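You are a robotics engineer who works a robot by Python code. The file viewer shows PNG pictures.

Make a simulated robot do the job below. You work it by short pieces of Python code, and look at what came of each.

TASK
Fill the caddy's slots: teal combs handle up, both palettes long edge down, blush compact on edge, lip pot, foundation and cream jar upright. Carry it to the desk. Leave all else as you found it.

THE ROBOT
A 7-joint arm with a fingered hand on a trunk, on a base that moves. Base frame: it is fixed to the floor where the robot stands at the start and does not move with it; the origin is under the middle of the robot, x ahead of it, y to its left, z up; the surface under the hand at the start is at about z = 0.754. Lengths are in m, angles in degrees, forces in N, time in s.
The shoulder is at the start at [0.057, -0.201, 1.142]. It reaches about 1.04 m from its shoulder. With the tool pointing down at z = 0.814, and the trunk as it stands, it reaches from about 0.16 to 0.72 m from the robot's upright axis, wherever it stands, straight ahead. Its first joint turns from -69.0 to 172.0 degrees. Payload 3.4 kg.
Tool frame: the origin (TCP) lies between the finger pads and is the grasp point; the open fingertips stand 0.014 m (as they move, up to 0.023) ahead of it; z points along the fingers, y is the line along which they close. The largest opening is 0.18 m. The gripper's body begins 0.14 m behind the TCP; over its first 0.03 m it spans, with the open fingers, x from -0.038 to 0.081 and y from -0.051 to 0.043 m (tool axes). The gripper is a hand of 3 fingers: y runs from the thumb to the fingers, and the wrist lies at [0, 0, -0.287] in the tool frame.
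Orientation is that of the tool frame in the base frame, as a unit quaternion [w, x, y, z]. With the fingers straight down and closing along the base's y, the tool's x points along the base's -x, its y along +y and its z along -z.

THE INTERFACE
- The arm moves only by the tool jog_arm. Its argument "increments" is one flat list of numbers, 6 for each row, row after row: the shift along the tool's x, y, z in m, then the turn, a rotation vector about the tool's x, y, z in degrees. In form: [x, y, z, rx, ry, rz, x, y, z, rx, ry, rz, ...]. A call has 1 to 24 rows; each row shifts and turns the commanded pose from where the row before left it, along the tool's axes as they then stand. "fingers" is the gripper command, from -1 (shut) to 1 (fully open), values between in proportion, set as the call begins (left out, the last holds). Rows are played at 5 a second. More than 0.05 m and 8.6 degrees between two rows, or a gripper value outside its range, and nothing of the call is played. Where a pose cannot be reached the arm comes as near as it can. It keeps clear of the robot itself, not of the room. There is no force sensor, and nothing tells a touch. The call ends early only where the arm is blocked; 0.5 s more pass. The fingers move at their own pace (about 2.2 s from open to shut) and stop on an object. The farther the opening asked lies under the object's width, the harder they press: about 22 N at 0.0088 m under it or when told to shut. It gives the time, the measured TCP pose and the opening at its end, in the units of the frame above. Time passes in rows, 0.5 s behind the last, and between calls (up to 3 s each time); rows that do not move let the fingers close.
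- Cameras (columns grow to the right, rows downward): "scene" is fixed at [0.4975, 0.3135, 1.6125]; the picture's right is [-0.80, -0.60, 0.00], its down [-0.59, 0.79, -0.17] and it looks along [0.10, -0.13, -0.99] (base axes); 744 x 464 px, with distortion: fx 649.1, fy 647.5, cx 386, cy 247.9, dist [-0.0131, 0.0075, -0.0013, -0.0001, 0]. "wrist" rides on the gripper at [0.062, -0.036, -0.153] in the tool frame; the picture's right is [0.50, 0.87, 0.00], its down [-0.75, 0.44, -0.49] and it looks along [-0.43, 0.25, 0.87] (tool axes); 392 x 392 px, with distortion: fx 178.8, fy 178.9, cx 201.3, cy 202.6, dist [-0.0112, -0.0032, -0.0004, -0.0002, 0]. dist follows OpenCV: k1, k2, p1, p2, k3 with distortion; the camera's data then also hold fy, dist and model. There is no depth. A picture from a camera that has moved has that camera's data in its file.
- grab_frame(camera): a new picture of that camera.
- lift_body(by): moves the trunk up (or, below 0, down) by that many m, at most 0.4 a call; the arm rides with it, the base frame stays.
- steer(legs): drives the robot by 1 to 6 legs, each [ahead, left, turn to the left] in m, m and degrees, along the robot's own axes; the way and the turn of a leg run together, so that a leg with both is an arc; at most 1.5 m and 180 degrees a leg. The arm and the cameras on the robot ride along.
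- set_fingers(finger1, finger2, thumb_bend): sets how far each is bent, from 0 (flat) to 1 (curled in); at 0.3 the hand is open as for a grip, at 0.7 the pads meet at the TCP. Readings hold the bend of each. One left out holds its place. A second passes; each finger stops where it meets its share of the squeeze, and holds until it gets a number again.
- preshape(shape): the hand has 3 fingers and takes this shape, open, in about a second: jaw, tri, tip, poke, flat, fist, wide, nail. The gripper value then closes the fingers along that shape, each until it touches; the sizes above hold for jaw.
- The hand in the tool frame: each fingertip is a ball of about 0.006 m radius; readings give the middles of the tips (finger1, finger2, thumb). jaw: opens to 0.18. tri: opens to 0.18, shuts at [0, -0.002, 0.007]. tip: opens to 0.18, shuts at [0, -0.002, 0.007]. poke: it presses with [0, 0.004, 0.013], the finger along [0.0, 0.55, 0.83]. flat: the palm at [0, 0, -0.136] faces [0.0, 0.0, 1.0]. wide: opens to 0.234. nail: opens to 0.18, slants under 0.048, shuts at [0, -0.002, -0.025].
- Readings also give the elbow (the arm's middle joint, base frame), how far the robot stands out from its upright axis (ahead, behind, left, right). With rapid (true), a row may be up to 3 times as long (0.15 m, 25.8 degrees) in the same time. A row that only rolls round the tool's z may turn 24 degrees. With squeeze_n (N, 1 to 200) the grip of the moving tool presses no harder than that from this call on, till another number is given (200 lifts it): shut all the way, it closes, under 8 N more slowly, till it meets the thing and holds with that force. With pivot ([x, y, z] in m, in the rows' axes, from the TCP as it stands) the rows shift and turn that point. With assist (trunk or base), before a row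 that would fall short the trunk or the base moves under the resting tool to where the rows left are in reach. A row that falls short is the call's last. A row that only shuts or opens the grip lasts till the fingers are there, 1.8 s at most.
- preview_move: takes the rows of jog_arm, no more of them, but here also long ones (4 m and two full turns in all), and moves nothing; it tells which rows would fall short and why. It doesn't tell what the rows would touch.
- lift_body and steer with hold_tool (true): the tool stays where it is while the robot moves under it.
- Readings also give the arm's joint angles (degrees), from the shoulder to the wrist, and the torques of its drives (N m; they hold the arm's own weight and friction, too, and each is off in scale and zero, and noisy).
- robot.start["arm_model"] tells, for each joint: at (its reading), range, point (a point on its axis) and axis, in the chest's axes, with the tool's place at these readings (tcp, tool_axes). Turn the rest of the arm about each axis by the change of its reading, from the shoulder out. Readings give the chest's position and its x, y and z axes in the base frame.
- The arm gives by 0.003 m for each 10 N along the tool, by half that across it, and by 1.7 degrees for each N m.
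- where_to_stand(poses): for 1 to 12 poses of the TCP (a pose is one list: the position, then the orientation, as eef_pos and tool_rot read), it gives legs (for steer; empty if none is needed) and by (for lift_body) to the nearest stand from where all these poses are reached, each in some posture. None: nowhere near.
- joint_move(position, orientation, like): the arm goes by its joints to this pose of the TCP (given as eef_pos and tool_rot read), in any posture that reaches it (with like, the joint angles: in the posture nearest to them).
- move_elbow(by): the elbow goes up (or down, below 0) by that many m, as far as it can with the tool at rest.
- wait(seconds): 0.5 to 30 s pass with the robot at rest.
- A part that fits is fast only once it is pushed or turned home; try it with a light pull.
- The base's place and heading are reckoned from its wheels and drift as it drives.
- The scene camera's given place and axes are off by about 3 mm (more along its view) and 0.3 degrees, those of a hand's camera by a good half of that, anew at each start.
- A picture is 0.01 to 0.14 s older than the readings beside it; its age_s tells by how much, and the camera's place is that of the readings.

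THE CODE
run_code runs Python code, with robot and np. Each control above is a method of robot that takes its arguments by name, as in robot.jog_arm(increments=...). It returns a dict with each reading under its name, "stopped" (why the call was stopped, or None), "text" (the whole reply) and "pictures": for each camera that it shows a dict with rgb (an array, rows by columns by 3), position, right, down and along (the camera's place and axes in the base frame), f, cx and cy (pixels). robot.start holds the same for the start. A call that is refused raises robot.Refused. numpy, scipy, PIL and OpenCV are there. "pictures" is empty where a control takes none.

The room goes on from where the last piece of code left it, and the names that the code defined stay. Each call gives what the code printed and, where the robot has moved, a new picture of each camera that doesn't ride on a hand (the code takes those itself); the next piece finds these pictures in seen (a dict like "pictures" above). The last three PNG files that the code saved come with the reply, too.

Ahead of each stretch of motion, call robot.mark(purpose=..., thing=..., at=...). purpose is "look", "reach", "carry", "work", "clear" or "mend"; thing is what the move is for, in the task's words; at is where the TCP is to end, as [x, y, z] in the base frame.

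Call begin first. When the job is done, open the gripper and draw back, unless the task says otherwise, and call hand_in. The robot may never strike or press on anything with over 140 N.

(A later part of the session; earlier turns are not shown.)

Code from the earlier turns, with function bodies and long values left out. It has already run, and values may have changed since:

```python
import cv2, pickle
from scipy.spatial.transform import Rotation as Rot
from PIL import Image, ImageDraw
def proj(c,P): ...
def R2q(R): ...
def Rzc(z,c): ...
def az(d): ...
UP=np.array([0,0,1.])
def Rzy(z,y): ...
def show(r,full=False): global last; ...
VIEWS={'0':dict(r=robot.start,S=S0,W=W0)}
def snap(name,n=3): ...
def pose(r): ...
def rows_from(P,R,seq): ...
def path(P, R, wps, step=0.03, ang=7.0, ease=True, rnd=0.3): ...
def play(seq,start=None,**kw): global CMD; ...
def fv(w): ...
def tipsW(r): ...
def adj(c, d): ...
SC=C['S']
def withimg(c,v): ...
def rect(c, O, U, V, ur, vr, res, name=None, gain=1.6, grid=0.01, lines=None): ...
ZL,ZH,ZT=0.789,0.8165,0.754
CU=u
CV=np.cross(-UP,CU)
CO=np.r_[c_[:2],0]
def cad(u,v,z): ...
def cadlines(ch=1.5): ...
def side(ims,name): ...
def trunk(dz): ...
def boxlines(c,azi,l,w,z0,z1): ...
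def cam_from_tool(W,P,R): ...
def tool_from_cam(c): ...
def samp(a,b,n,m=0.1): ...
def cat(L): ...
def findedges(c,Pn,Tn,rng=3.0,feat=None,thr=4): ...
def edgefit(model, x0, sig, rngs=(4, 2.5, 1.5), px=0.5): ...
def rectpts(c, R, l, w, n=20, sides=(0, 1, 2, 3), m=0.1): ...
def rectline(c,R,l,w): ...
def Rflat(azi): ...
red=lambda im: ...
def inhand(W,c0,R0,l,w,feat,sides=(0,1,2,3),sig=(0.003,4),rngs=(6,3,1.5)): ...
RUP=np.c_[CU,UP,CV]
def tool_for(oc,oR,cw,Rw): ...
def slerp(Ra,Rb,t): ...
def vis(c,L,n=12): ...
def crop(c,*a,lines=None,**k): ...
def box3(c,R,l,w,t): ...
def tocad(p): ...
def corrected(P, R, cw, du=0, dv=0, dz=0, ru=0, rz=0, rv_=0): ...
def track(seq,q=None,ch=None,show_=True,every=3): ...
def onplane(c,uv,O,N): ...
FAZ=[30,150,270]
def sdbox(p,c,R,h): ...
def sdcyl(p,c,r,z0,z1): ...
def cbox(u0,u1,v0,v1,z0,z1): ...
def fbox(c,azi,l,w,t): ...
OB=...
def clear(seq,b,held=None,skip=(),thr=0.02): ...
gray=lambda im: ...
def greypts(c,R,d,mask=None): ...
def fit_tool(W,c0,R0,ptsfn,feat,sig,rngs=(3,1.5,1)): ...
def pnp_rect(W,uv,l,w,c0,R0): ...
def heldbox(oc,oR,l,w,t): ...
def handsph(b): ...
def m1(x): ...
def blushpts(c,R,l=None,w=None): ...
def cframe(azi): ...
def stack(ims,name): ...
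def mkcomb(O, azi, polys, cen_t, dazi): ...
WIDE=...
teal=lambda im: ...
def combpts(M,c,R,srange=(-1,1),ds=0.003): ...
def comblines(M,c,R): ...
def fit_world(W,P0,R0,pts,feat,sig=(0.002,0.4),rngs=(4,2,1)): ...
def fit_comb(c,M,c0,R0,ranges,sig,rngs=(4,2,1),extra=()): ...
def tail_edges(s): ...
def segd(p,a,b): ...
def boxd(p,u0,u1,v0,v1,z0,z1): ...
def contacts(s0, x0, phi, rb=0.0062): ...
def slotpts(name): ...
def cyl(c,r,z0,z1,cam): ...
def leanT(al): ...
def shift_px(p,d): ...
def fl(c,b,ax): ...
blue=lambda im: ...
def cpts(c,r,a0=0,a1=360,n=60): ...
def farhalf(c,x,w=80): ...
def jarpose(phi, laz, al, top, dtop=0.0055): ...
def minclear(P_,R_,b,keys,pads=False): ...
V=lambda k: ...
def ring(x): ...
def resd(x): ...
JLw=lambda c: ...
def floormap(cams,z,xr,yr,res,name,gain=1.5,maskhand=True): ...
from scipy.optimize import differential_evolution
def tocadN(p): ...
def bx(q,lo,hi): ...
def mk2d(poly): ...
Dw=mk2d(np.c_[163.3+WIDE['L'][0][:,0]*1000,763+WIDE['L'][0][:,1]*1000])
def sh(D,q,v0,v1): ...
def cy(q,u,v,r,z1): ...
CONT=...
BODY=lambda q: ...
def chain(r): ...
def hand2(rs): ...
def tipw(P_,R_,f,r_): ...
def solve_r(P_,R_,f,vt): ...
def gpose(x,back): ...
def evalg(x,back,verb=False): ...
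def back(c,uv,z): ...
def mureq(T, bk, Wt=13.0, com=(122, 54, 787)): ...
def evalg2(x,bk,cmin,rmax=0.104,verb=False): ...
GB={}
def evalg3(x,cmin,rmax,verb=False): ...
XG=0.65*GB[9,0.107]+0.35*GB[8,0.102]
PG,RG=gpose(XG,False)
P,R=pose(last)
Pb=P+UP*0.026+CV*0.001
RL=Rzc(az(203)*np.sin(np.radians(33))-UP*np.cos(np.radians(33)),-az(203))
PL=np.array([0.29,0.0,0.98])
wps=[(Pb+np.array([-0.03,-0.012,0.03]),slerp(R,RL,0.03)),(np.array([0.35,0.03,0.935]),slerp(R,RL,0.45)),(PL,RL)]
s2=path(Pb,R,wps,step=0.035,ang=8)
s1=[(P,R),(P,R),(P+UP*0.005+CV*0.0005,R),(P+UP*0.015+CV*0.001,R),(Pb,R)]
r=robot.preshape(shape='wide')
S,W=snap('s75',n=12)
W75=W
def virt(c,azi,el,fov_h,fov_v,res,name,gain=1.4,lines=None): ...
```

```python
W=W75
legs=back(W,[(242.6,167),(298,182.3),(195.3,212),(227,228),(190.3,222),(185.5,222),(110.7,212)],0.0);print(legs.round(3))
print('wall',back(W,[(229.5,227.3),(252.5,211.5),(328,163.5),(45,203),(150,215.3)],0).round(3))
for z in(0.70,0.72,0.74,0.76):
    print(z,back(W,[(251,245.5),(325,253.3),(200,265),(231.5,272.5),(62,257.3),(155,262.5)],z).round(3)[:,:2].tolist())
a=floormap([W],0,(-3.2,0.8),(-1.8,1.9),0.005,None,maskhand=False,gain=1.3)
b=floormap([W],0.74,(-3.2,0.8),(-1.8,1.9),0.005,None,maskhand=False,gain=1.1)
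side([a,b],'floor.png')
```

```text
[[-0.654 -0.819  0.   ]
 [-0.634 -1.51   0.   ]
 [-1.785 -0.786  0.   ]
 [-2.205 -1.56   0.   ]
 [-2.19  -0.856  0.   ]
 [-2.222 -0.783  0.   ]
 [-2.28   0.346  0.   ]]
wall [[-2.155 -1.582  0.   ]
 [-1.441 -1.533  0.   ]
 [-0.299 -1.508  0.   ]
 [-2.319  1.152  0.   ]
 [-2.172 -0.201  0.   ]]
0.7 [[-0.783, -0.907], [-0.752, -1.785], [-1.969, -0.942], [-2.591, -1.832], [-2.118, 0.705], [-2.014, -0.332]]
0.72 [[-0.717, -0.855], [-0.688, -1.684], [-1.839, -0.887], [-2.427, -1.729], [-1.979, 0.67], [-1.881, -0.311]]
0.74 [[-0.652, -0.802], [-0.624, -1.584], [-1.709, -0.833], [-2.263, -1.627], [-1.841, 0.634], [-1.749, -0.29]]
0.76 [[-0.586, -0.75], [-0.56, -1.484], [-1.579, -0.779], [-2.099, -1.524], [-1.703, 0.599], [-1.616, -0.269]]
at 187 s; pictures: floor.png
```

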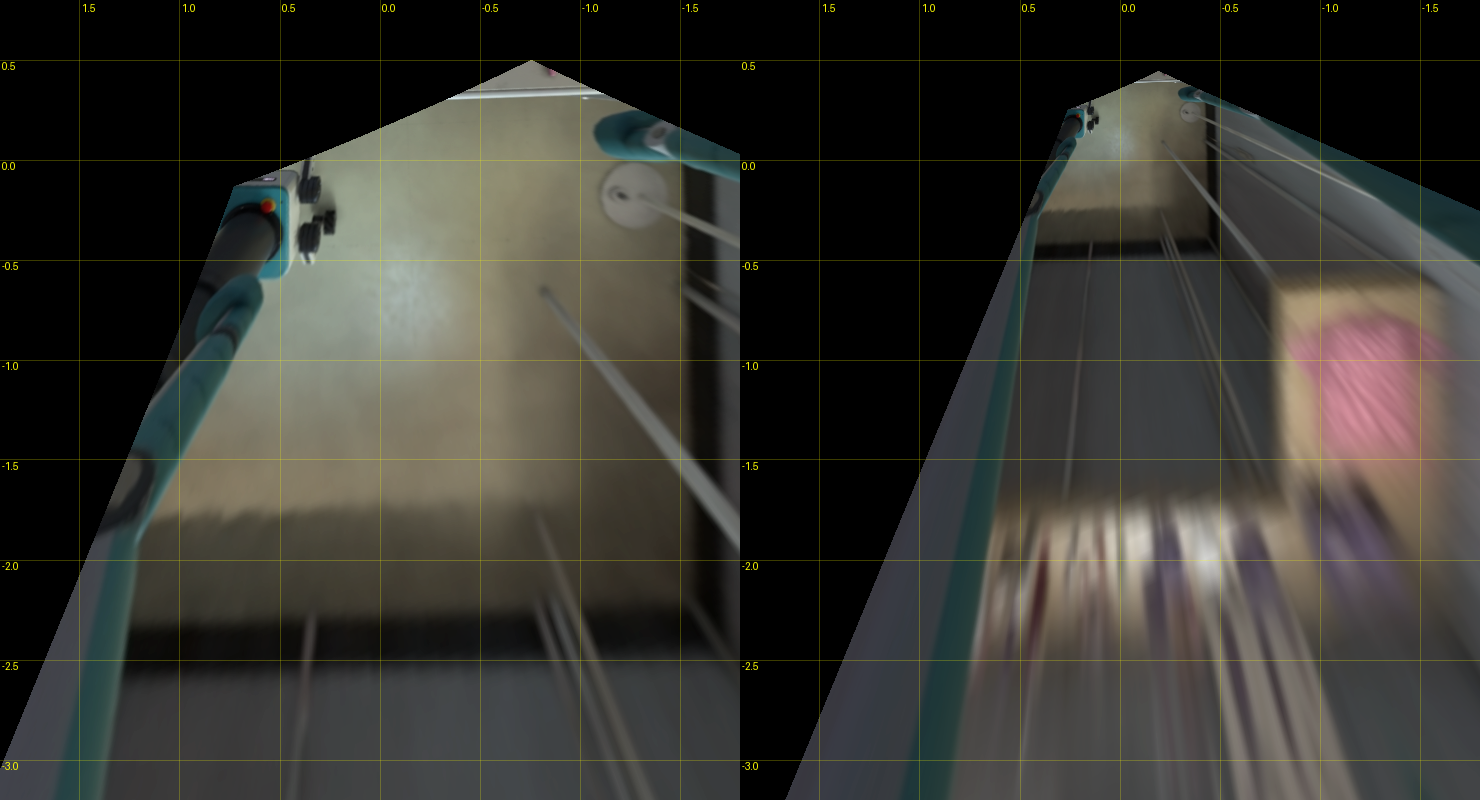

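```python
def clear2(seq,rs,thr=20):
    S_,N=hand2(rs);T=np.array([np.r_[az(FAZ[f])*chain(r_)[0][0]+UP*chain(r_)[0][1],0.0062] for f,r_ in enumerate(rs)])
    S_=np.vstack([S_,T]);N=N+['tip0','tip1','tip2'];best={}
    for i,(P_,R_) in enumerate(seq):
        p=S_[:,:3]@R_.T+P_;q=tocadN(p)
        ds={k:g(q) for k,g in CONT.items()};ds['body']=BODY(q);ds['table']=OB['table'](p)*1000;ds['wall']=OB['wall'](p)*1000;ds['mirror']=OB['mirror'](p)*1000
        for k,d in ds.items():
            d=d-S_[:,3]*1000
            if k not in best or d.min()<best[k][0]:best[k]=(round(float(d.min()),1),i,N[d.argmin()])
    print({k:v for k,v in best.items() if v[0]<thr})
P,R=pose(last)
zg=RG[:,2];print(zg)
for d in(0.24,0.2,0.16,0.12,0.09,0.06,0.03,0):
    print(d,end=' ');clear2([(PG-zg*d,RG)],[0.116]*3)
Pm=PG-zg*0.10
wps=[(np.array([0.37,0.11,1.02]),slerp(R,RG,0.5)),(PG-zg*0.235+np.array([-0.02,0,0]),slerp(R,RG,0.97)),(PG-zg*0.17,RG),(Pm,RG)]
seq=path(P,R,wps,step=0.035,ang=8);print(len(seq))
clear2(seq,[0.116]*3,40);clear2(seq,[0.124]*3,40)
print(robot.preview_move(increments=rows_from(P,R,seq+[(PG,RG),(PG+UP*0.1,RG)])[:144])['text'])
```

```text
[ 0.0271 -0.1559 -0.9874]
0.24 {}
0.2 {}
0.16 {}
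0.12 {}
0.09 {'wide': (18.7, 0, 'prox1')}
0.06 {'wide': (9.5, 0, 'prox1')}
0.03 {'wide': (6.6, 0, 'prox1')}
0 {'pink': (15.7, 0, 'prox0'), 'wide': (6.9, 0, 'prox1'), 'body': (10.5, 0, 'tip2'), 'table': (13.0, 0, 'tip0')}
17
{'pink': (39.5, 16, 'tip0'), 'wide': (18.9, 6, 'tip0'), 'tail': (32.9, 16, 'mid1')}
{'wide': (17.2, 6, 'tip0'), 'tail': (33.2, 16, 'mid1')}
every row is in reach
fingertips at the last pose, as now bent (base frame): [[0.568, 0.281, 0.878], [0.565, 0.07, 0.911], [0.38, 0.177, 0.889]]
at 187 s; pictures: scene
```

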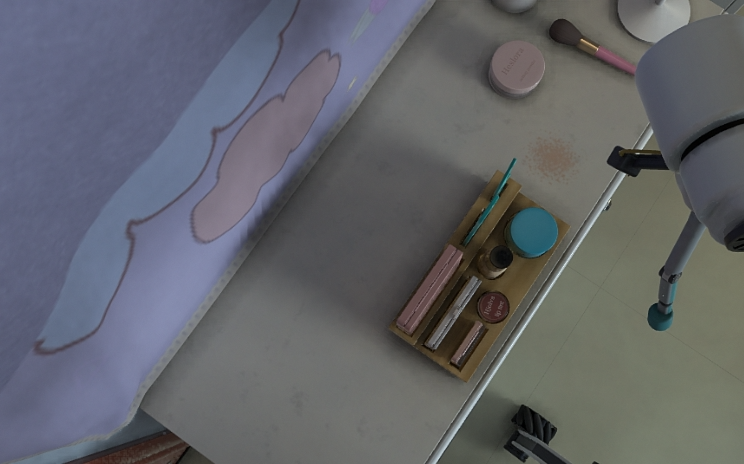

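```python
wps=[(np.array([0.36,0.115,1.035]),slerp(R,RG,0.5)),(PG-zg*0.24+np.array([-0.02,0,0]),slerp(R,RG,0.97)),(PG-zg*0.17,RG),(Pm,RG)]
seq=path(P,R,wps,step=0.035,ang=8);clear2(seq,[0.116]*3,40)
t=robot.preview_move(increments=rows_from(P,R,seq)[:144])['text'];print(t)
if 'every row is in reach' in t:
    robot.mark(purpose='reach',thing='caddy',at=[float(v) for v in PG.round(3)])
    r=play(seq,start=(P,R),fingers=0.87,squeeze_n=200)
    S,W=snap('s76');SS=withimg(SC,S);P,R=pose(last);Wc=cam_from_tool(W,P,R)
    cl=cadlines()+comblines(WIDE,cad(163.3,21.4,0.763),RUP)
    crop(Wc,0,0,392,392,3,'w76.png',grid=None,lines=cl,gain=1.3)
    rect(Wc,CO+ZL*UP,CU,CV,(-0.02,0.26),(-0.02,0.15),0.0002,'r76.png',lines=cadlines())
```

```text
{'pink': (39.5, 16, 'tip0'), 'wide': (23.0, 16, 'prox1'), 'tail': (32.9, 16, 'mid1')}
every row is in reach
fingertips at the last pose, as now bent (base frame): [[0.565, 0.297, 0.877], [0.562, 0.085, 0.91], [0.378, 0.193, 0.888]]
t 191.0 pos [0.5015, 0.1884, 0.8832] q [0.065, 0.71, 0.7, -0.047] w 0.2174 stopped None
  joints [96.3, 44.3, -108.9, 108.1, 82.4, -81.7, 65.3] elbow [0.2501, -0.0246, 1.2626] base [-0.0745, 0.4254, -0.1]
  bend [0.16, 0.17, 0.33] tips [[0.1004, 0.0584, -0.0048], [-0.0998, 0.0583, -0.0046], [-0.0006, -0.1155, -0.0063]]
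  err mm [-0.  -1.9  1.2] deg [-0.11  0.12 -0.25] rows 17
at 191 s; pictures: scene, w76.png, r76.png
```

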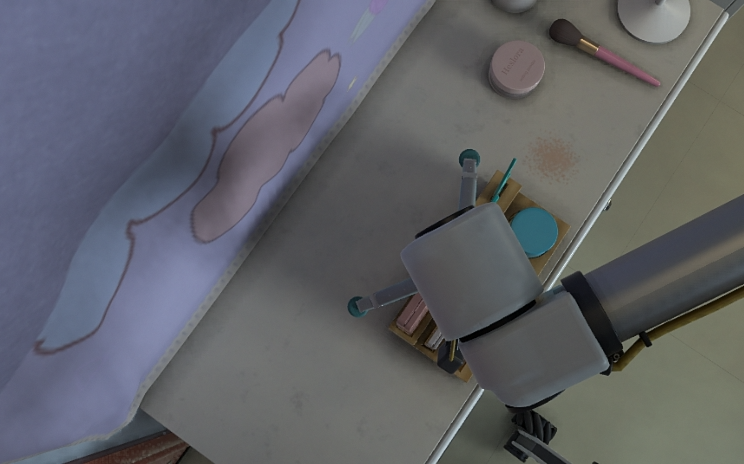

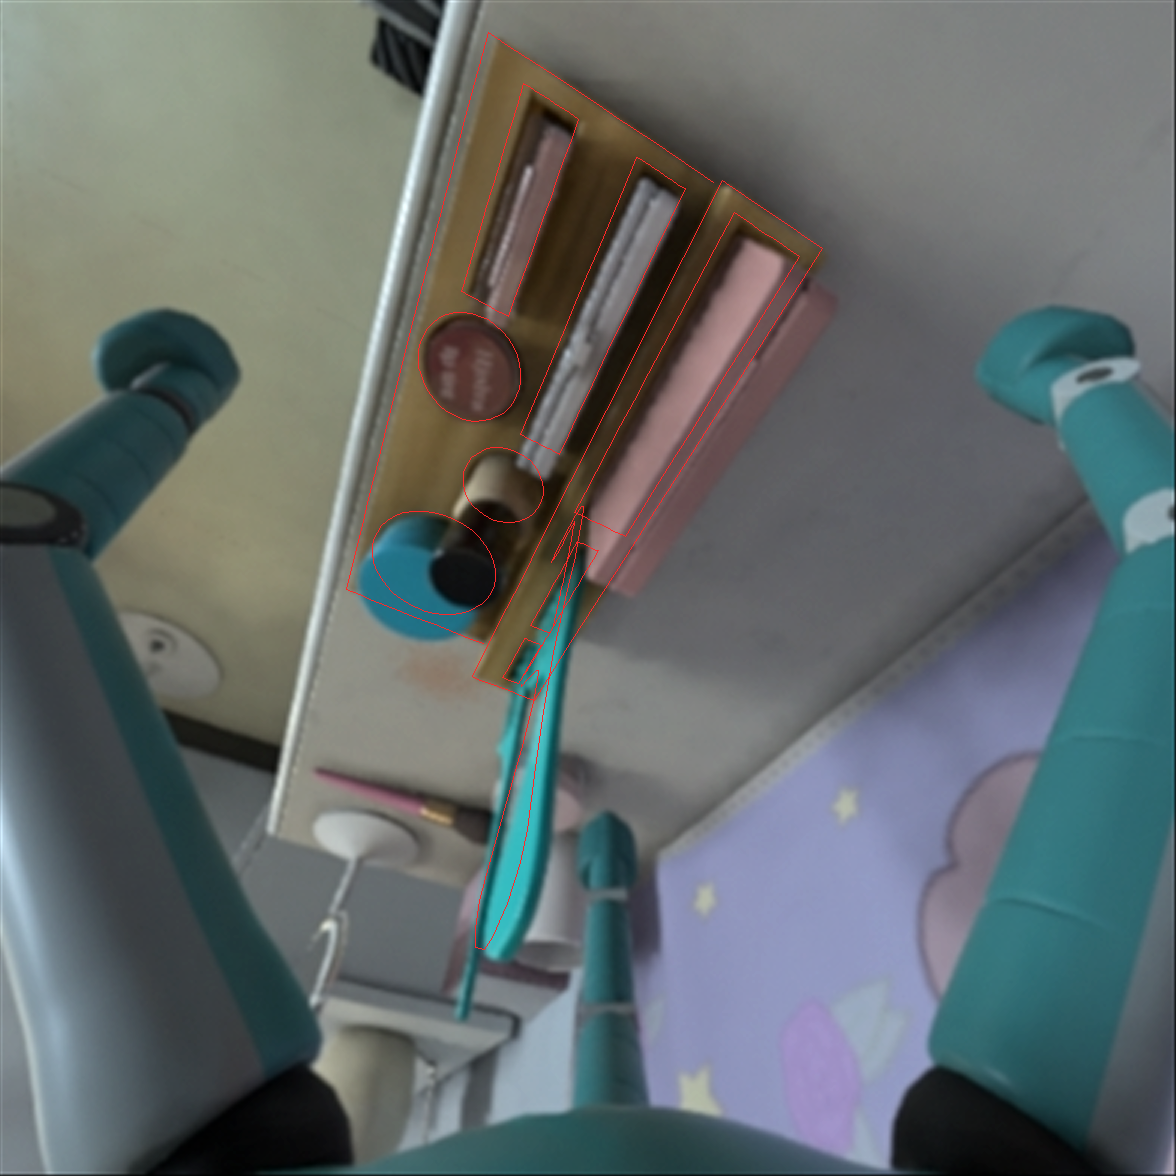

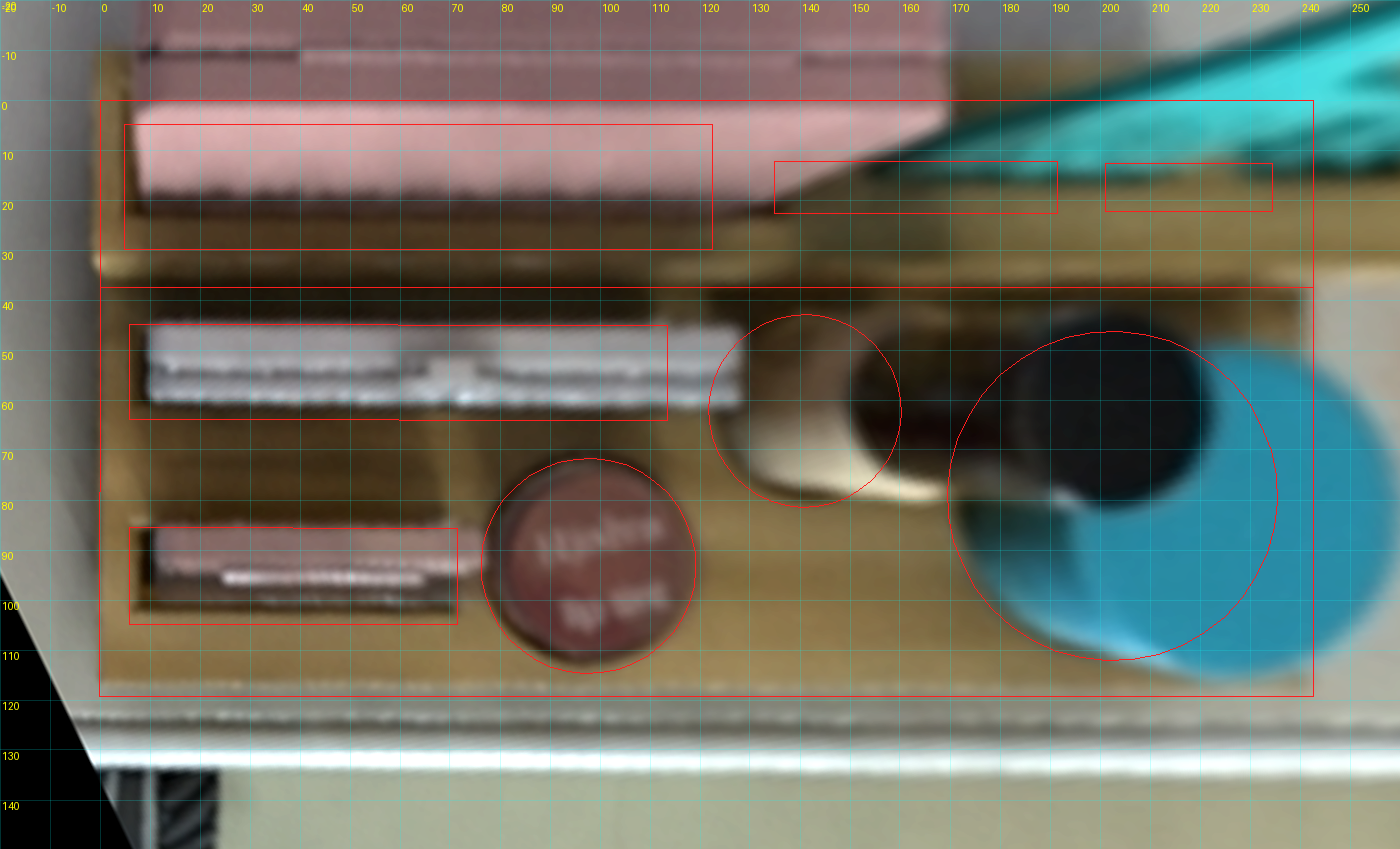

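```python
PG2=PG+CU*0.0002-CV*0.0016-UP*0.001
seq=[(PG2-zg*d,RG) for d in(0.088,0.065,0.045,0.035)]
r=play(seq,start=(P,R))
S,W=snap('s77');SS=withimg(SC,S);P,R=pose(last);Wc=cam_from_tool(W,P,R)
crop(Wc,120,150,300,392,5,'w77.png',grid=None,lines=comblines(WIDE,cad(163.3,20,0.763),RUP),gain=1.3)
```

```text
t 192.5 pos [0.5058, 0.181, 0.8179] q [0.066, 0.71, 0.7, -0.046] w 0.2174 stopped None
  joints [89.8, 43.3, -110.6, 104.2, 76.8, -76.6, 64.8] elbow [0.2519, -0.0201, 1.2263] base [-0.0745, 0.4254, -0.1]
  bend [0.16, 0.17, 0.33] tips [[0.1004, 0.0584, -0.0048], [-0.0998, 0.0583, -0.0046], [-0.0006, -0.1155, -0.0063]]
  err mm [0.9 0.9 1. ] deg [-0.11 -0.04 -0.23] rows 4
at 192 s; pictures: scene, w77.png
```

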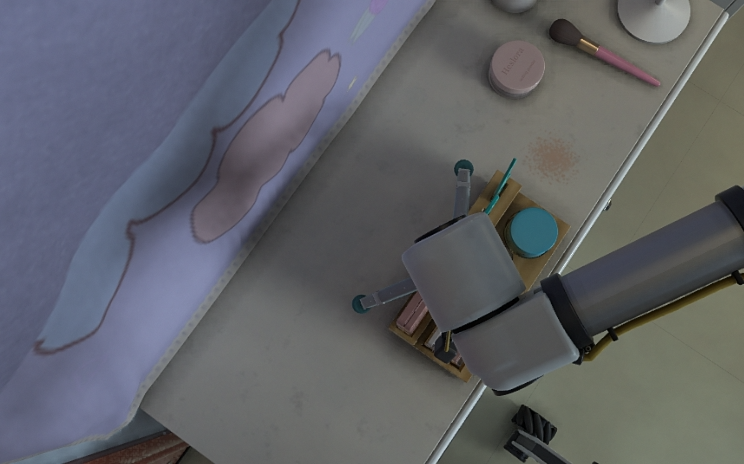

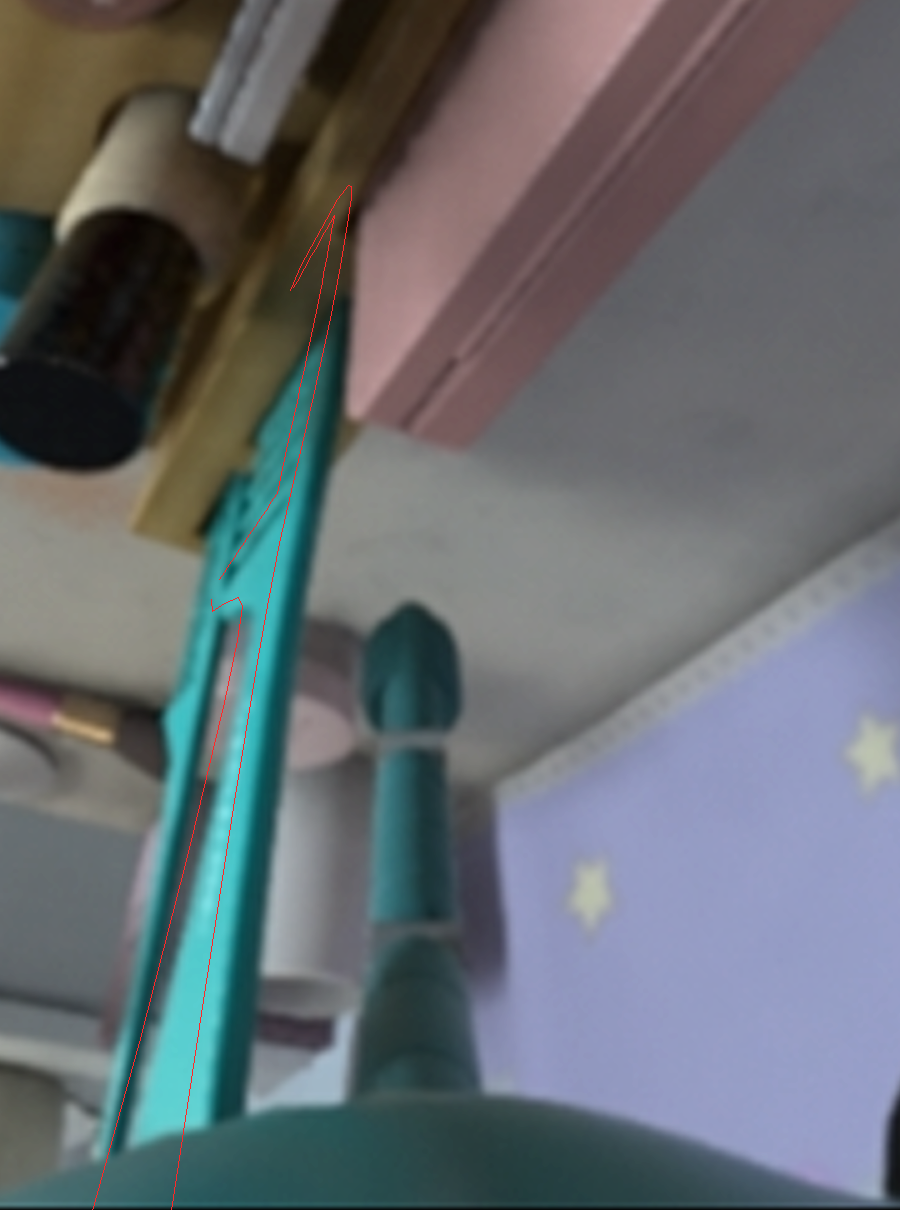

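```python
a=rect(Wc,CO+ZL*UP,CU,CV,(-0.02,0.26),(0.02,0.15),0.0002,None,lines=cadlines())
b=rect(Wc,CO+ZH*UP,CU,CV,(-0.02,0.26),(-0.02,0.06),0.0002,None,lines=cadlines())
stack([b,a],'r77.png')
seq=[(PG2-zg*d,RG) for d in(0.027,0.014,0.005,0.0)]
r=play(seq,start=(P,R))
S,W=snap('s78');SS=withimg(SC,S);P,R=pose(last);Wc=cam_from_tool(W,P,R)
print(tocadN(tipsW(r)).round(1))
crop(Wc,0,0,392,392,3,'w78.png',grid=None,lines=cadlines()[:2],gain=1.3)
```

```text
t 193.7 pos [0.5049, 0.1771, 0.7824] q [0.064, 0.707, 0.703, -0.043] w 0.2174 stopped None
  joints [86.3, 42.9, -111.3, 101.9, 73.9, -73.6, 64.1] elbow [0.2539, -0.0147, 1.2112] base [-0.0745, 0.4254, -0.1]
  bend [0.16, 0.17, 0.33] tips [[0.1004, 0.0584, -0.0048], [-0.0998, 0.0583, -0.0046], [-0.0006, -0.1155, -0.0063]]
  err mm [-0.9  2.5  0.1] deg [ 0.28 -0.08  0.26] rows 4
[[ 13.9 -43.1 773.8]
 [211.7 -34.6 803.7]
 [106.9 134.9 785.2]]
at 194 s; pictures: scene, r77.png, w78.png
```

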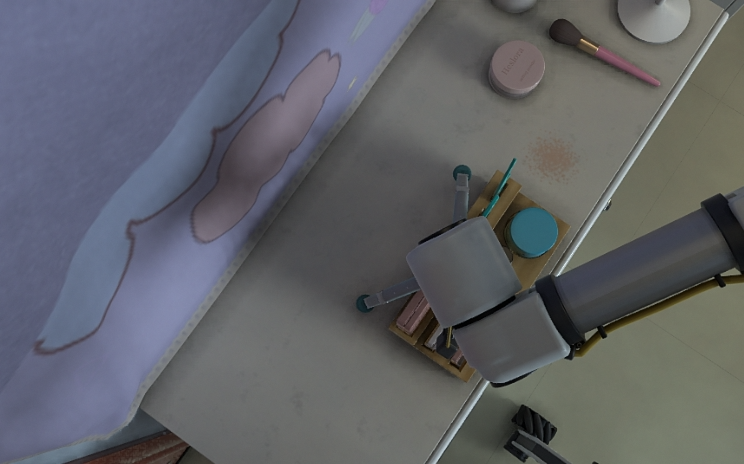

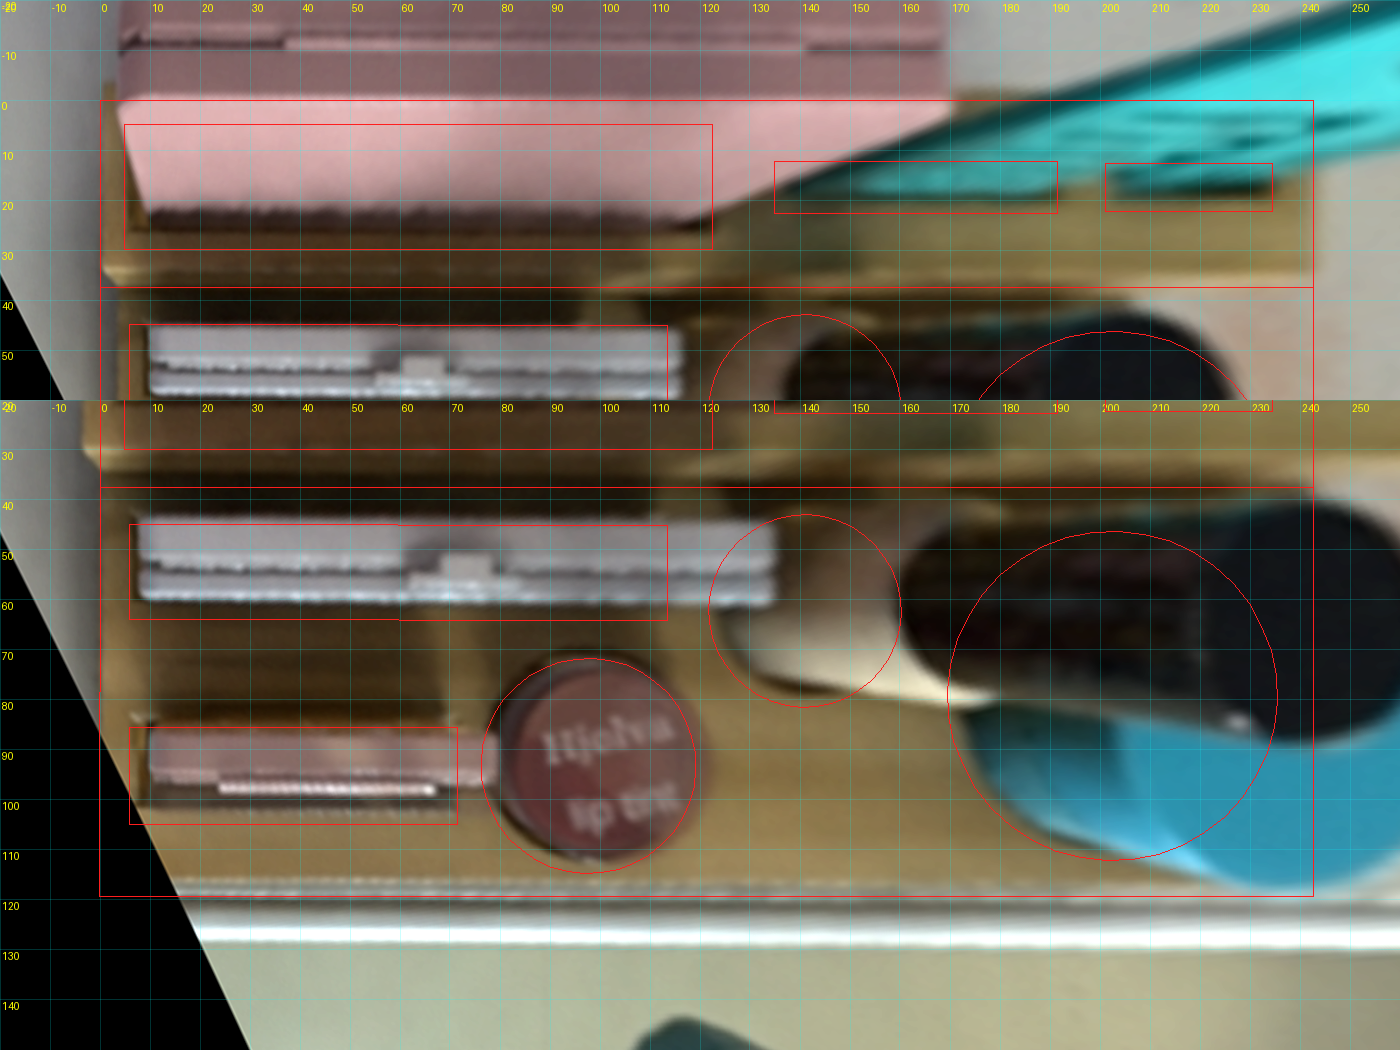

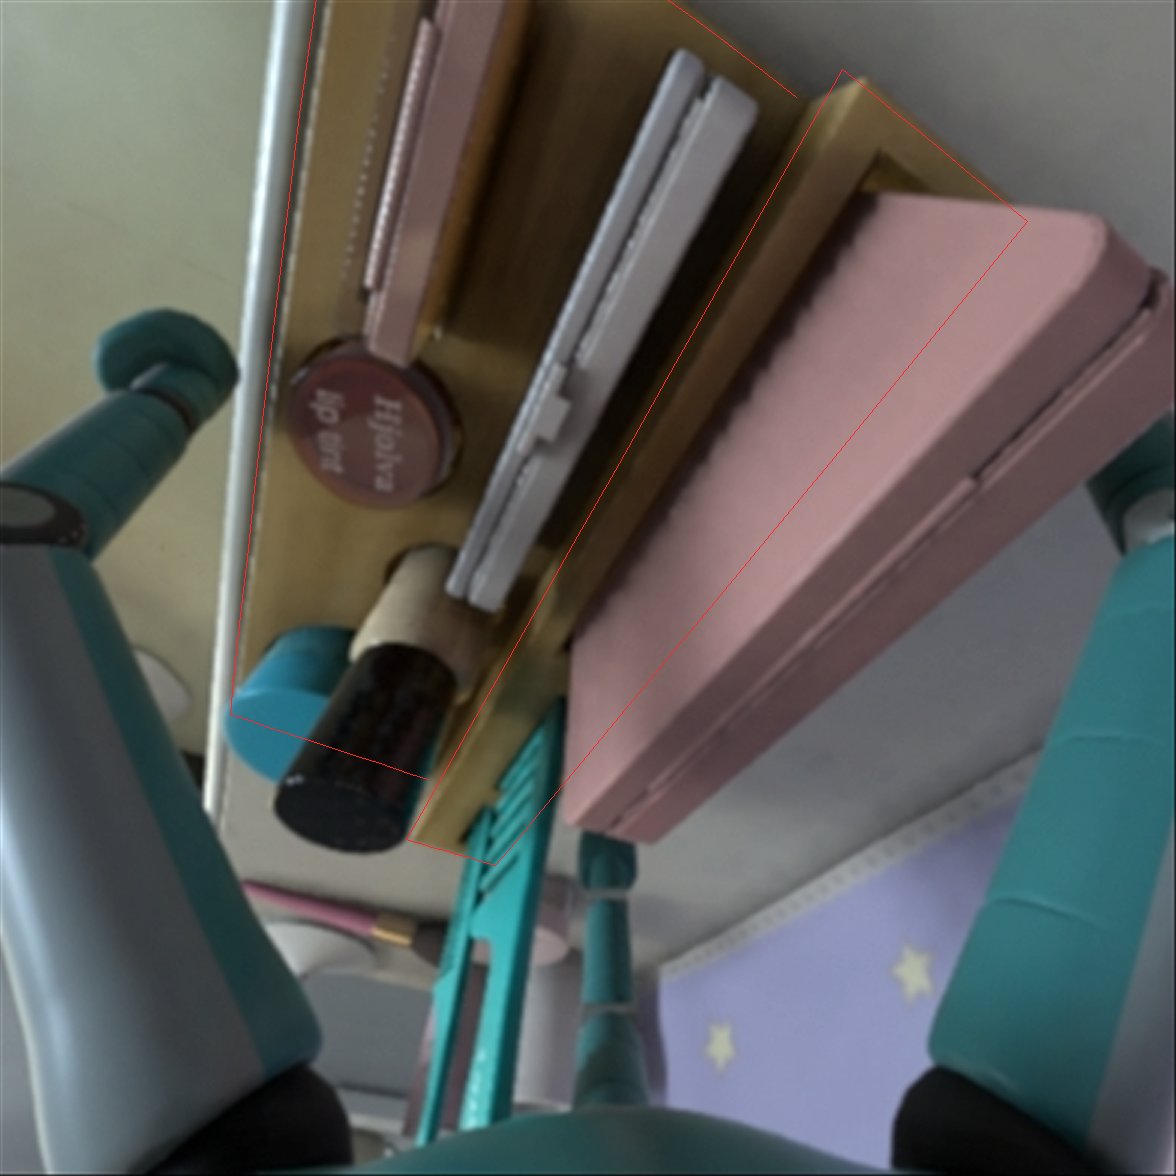

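```python
S78=S
r=robot.jog_arm(increments=[0]*6,fingers=0.53);show(r)
print(tocadN(tipsW(r)).round(1))
S,W=snap('s79');SS=withimg(SC,S)
a=rect(withimg(SC,S78),CO+ZL*UP,CU,CV,(0.15,0.27),(-0.02,0.14),0.0002,None,lines=cadlines())
b=rect(SS,CO+ZL*UP,CU,CV,(0.15,0.27),(-0.02,0.14),0.0002,None,lines=cadlines())
side([a,b],'r79.png')
if r['fingertips'][2][1]<-0.0995:
    r=robot.jog_arm(increments=[0]*6,fingers=-1);show(r)
    print(tocadN(tipsW(r)).round(1))
    S,W=snap('s80');SS=withimg(SC,S);P,R=pose(last);Wc=cam_from_tool(W,P,R)
    c=rect(SS,CO+ZL*UP,CU,CV,(0.15,0.27),(-0.02,0.14),0.0002,None,lines=cadlines())
    side([a,b,c],'r79.png')
    crop(Wc,0,0,392,392,3,'w80.png',grid=None,lines=cadlines()[:2],gain=1.3)
```

```text
t 195.9 pos [0.5047, 0.1763, 0.7814] q [0.063, 0.707, 0.703, -0.046] w 0.1804 stopped None
  joints [86.3, 42.8, -111.3, 101.7, 74.4, -73.8, 63.9] elbow [0.2539, -0.0147, 1.2112] base [-0.0745, 0.4254, -0.1]
  bend [0.3, 0.3, 0.3] tips [[0.083, 0.0485, 0.0072], [-0.0827, 0.0478, 0.007], [0.0005, -0.0981, 0.0061]]
[[ 33.4 -32.5 762.7]
 [197.  -24.9 788.4]
 [109.2 117.4 772.9]]
at 196 s; pictures: scene, r79.png
```

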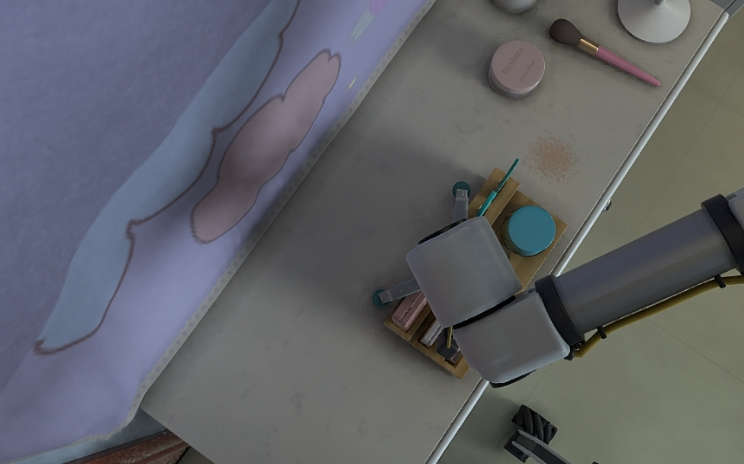

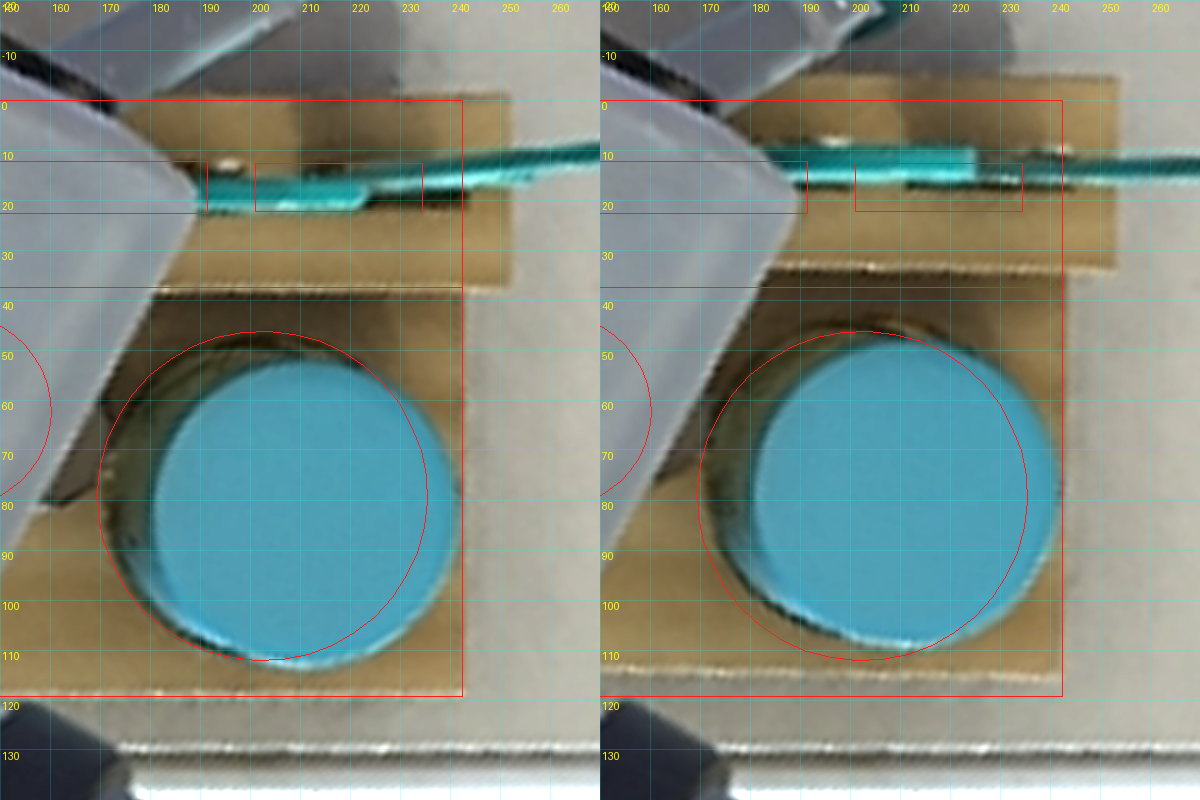

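```python
P,R=pose(last);Wc=cam_from_tool(W,P,R)
a=rect(Wc,CO+ZL*UP,CU,CV,(-0.02,0.26),(0.02,0.15),0.0002,None,lines=cadlines())
b=rect(Wc,CO+ZH*UP,CU,CV,(-0.02,0.26),(-0.02,0.06),0.0002,None,lines=cadlines())
W78=cam_from_tool(V('s78'),*pose(VIEWS['s78']['r']))
c=rect(W78,CO+ZL*UP,CU,CV,(-0.02,0.26),(0.07,0.15),0.0002,None,lines=cadlines())
stack([b,a,c],'r79w.png')
rect(SS,CO+ZL*UP,CU,CV,(-0.02,0.27),(-0.06,0.14),0.0002,'r79s.png',lines=cadlines())
crop(Wc,0,0,392,392,3,'w79.png',grid=None,gain=1.3)
```

```text
at 196 s; pictures: r79w.png, r79s.png, w79.png
```

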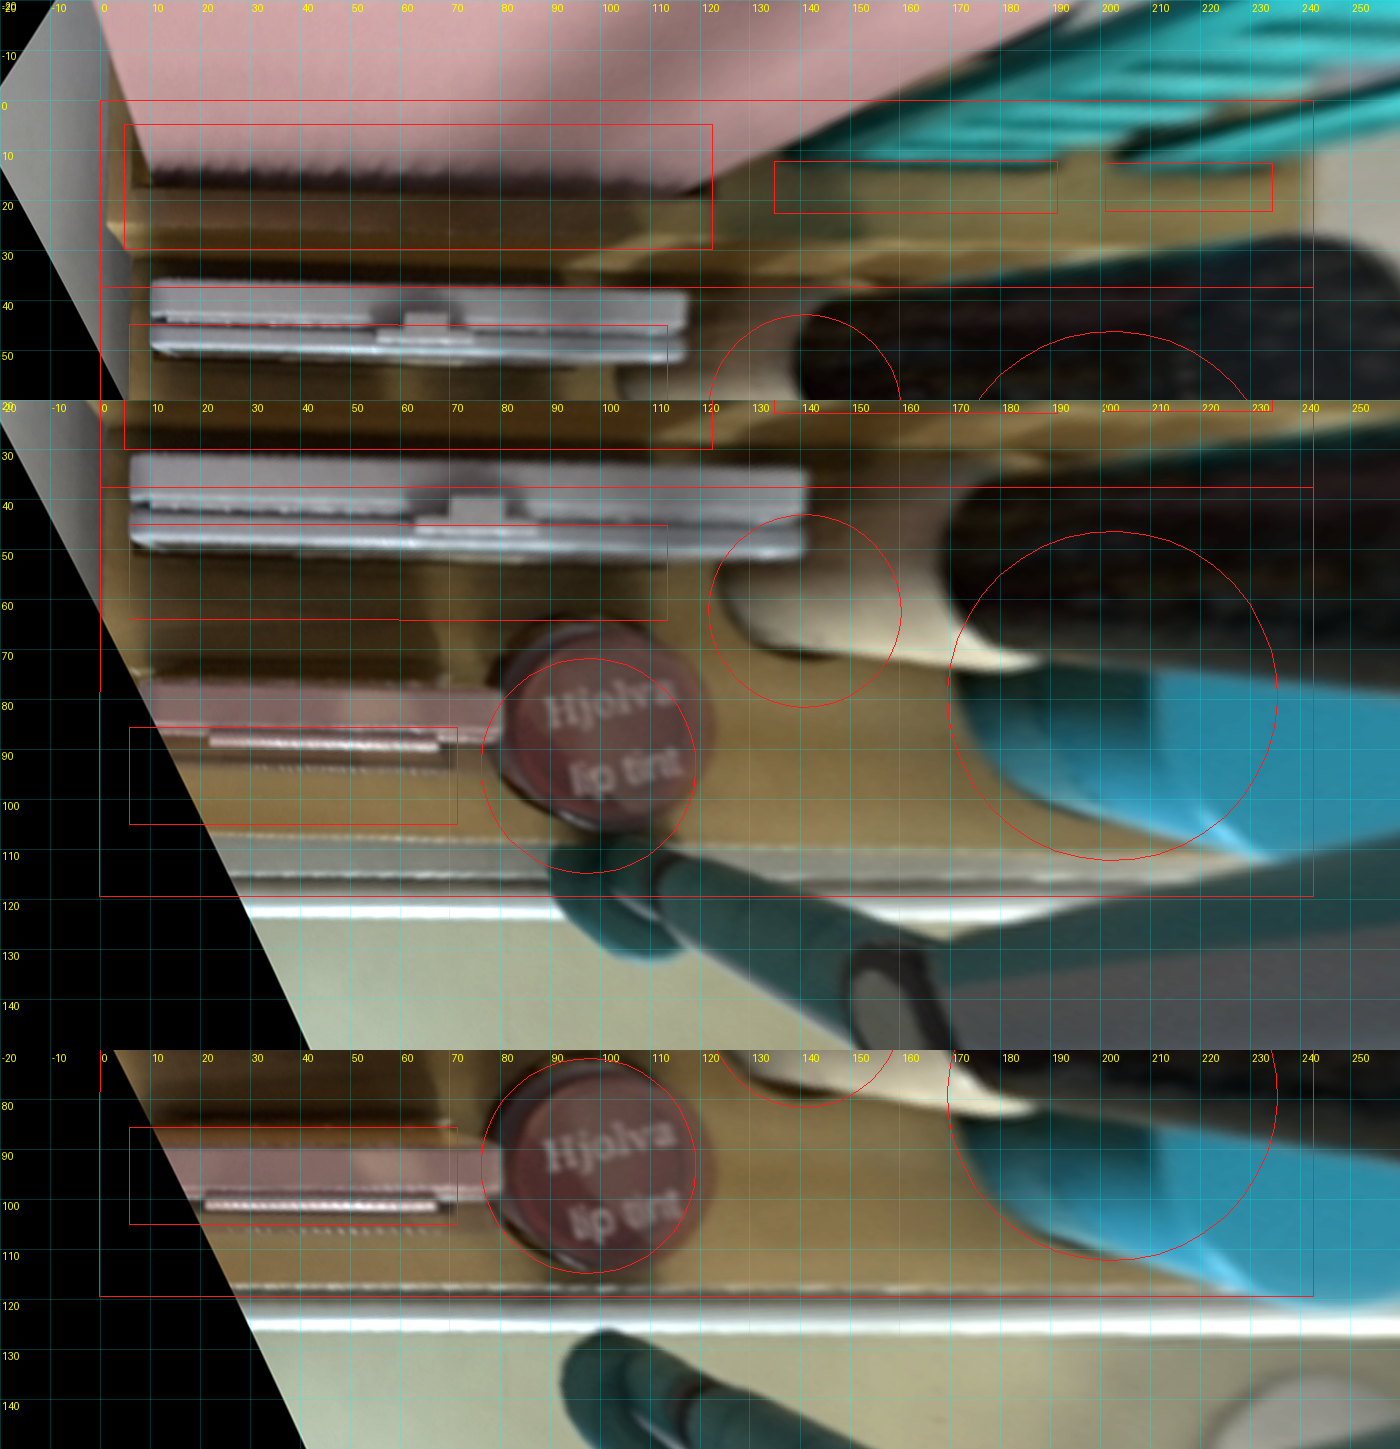

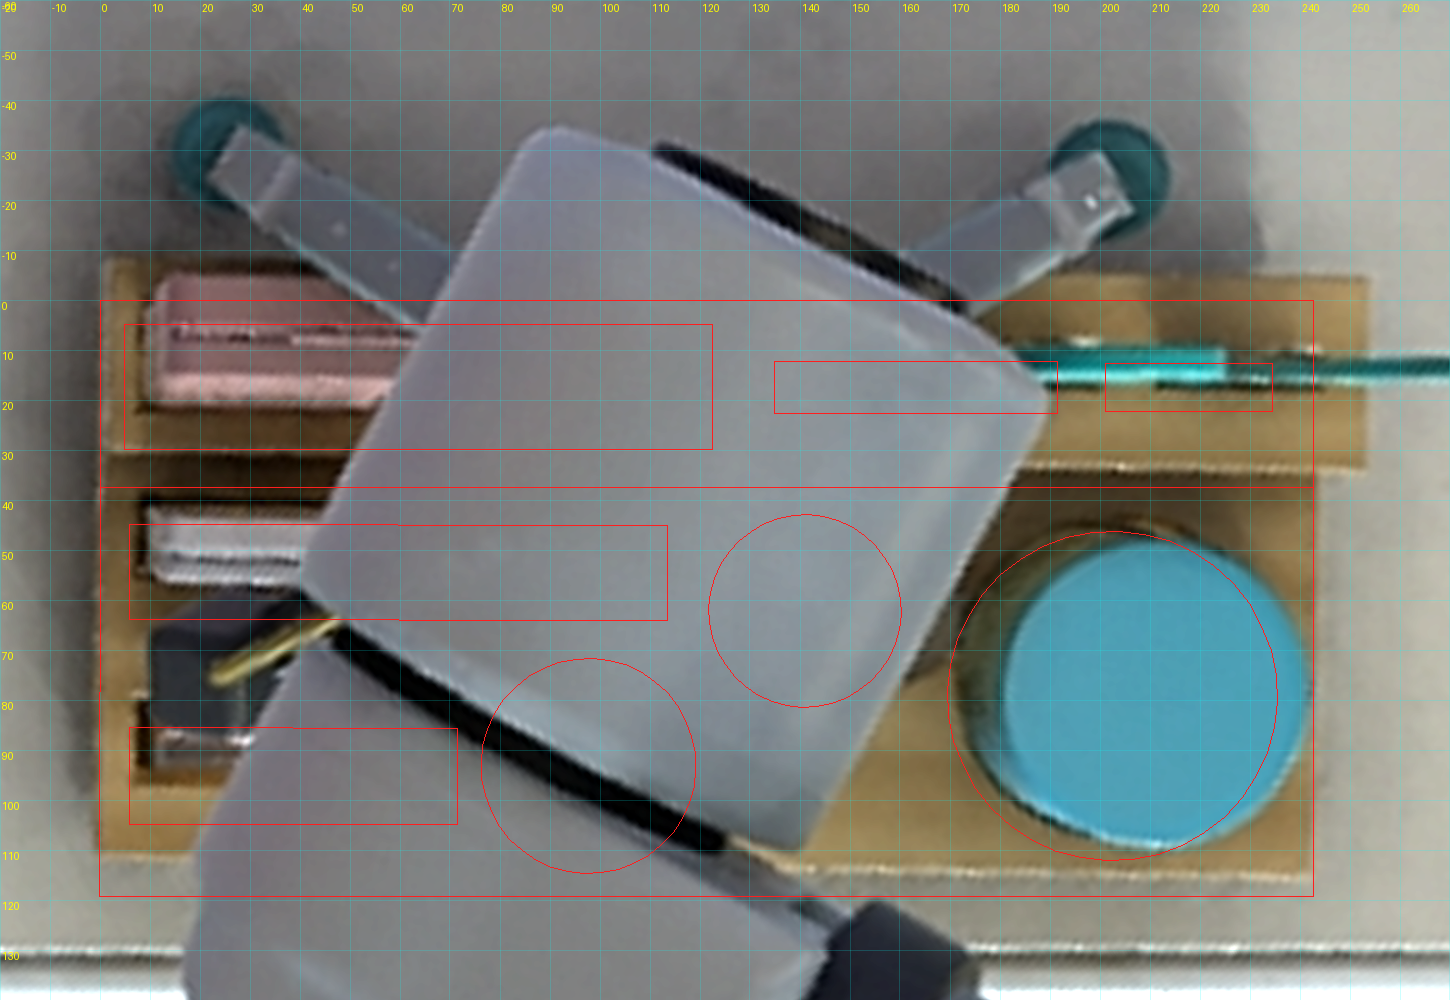

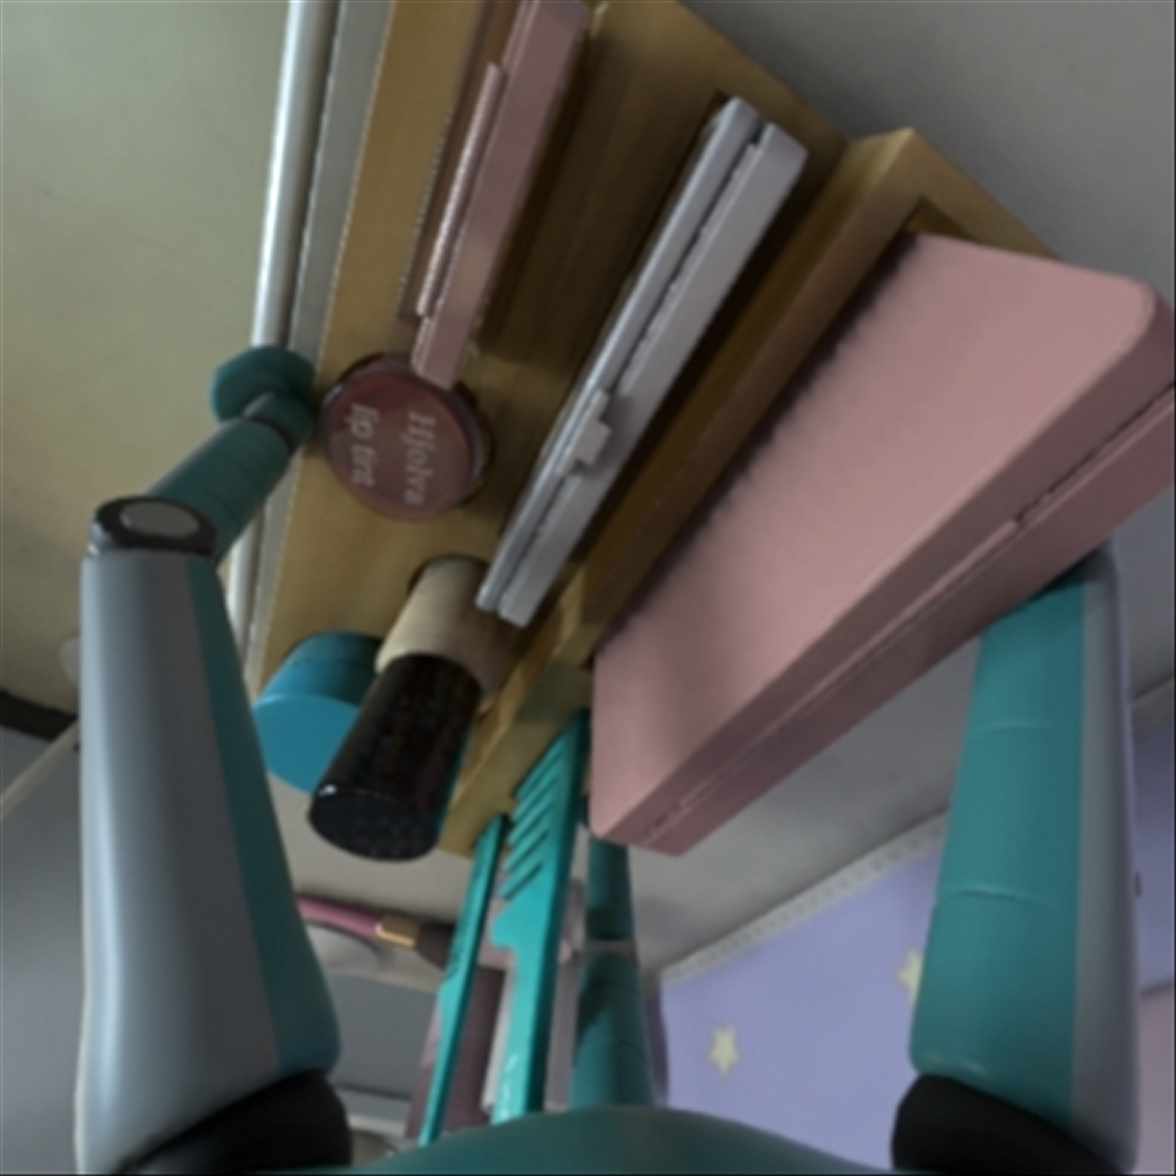

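```python
CO0,CU0,CV0=CO.copy(),CU.copy(),CV.copy()
th=np.radians(1.25)
CO=CO0+CU0*0.0015-CV0*0.0118;CU=CU0*np.cos(th)+CV0*np.sin(th);CV=CV0*np.cos(th)-CU0*np.sin(th)
a=rect(Wc,CO+ZL*UP,CU,CV,(-0.02,0.26),(0.02,0.15),0.0002,None,lines=cadlines())
b=rect(Wc,CO+ZH*UP,CU,CV,(-0.02,0.26),(-0.02,0.06),0.0002,None,lines=cadlines())
stack([b,a],'r79w.png')
R0=Rzy(-UP,-CV);rv=np.degrees(Rot.from_matrix(R@R0.T).as_rotvec());q=tocadN(P[None])[0]
xnow=np.r_[q,rv@CU,rv@CV,rv@UP];print('now');evalg3(xnow,8,0.1,True)
CONT['wide']=lambda q:sh(Dw,q,14.5,21)
def ev4(x,rmax):
    P_,R_=gpose(x,False);rs=[solve_r(P_,R_,f,[-5.5,-5.5,125][f]) for f in range(3)]
    return evalg3(x,7,rmax)
for rmax in(0.0975,):
    s=differential_evolution(ev4,[(95,120),(20,35),(777,790),(-5,5),(3,14),(-10,4)],args=(rmax,),popsize=9,maxiter=40,seed=4,polish=False,tol=1e-5);evalg3(s.x,7,rmax,True)
```

```text
now
[111.6  28.9 781.4   1.3   8.8  -1. ] r [0.066 0.071 0.096] mu [0.21 0.38 0.3 ] 
 tips [[56.5, -5.5, 766.5], [174.0, -5.5, 784.8], [111.1, 125.0, 772.3]] pen 0.5 body -1.0 dist2 
 {'pink': (-1.35, 'prox0'), 'wide': (1.39, 'prox1'), 'tail': (24.4, 'mid1'), 'fou': (34.46, 'prox2'), 'grey': (48.21, 'dist0'), 'blush': (26.19, 'mid2'), 'jar': (54.4, 'dist1')}
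 lowest ball centre 762.9
[103.   27.6 781.2  -2.    5.5  -2.8] r [0.062 0.073 0.097] mu [0.2  0.54 0.25] 
 tips [[52.1, -5.5, 768.0], [168.2, -5.5, 779.1], [98.7, 125.0, 778.0]] pen 0.0 body 2.2 dist2 
 {'pink': (6.61, 'prox0'), 'wide': (6.58, 'prox1'), 'tail': (28.48, 'mid1'), 'fou': (36.28, 'prox2'), 'grey': (45.89, 'mid2'), 'blush': (18.15, 'mid2'), 'jar': (56.68, 'dist1')}
 lowest ball centre 764.6
at 196 s; pictures: r79w.png
```

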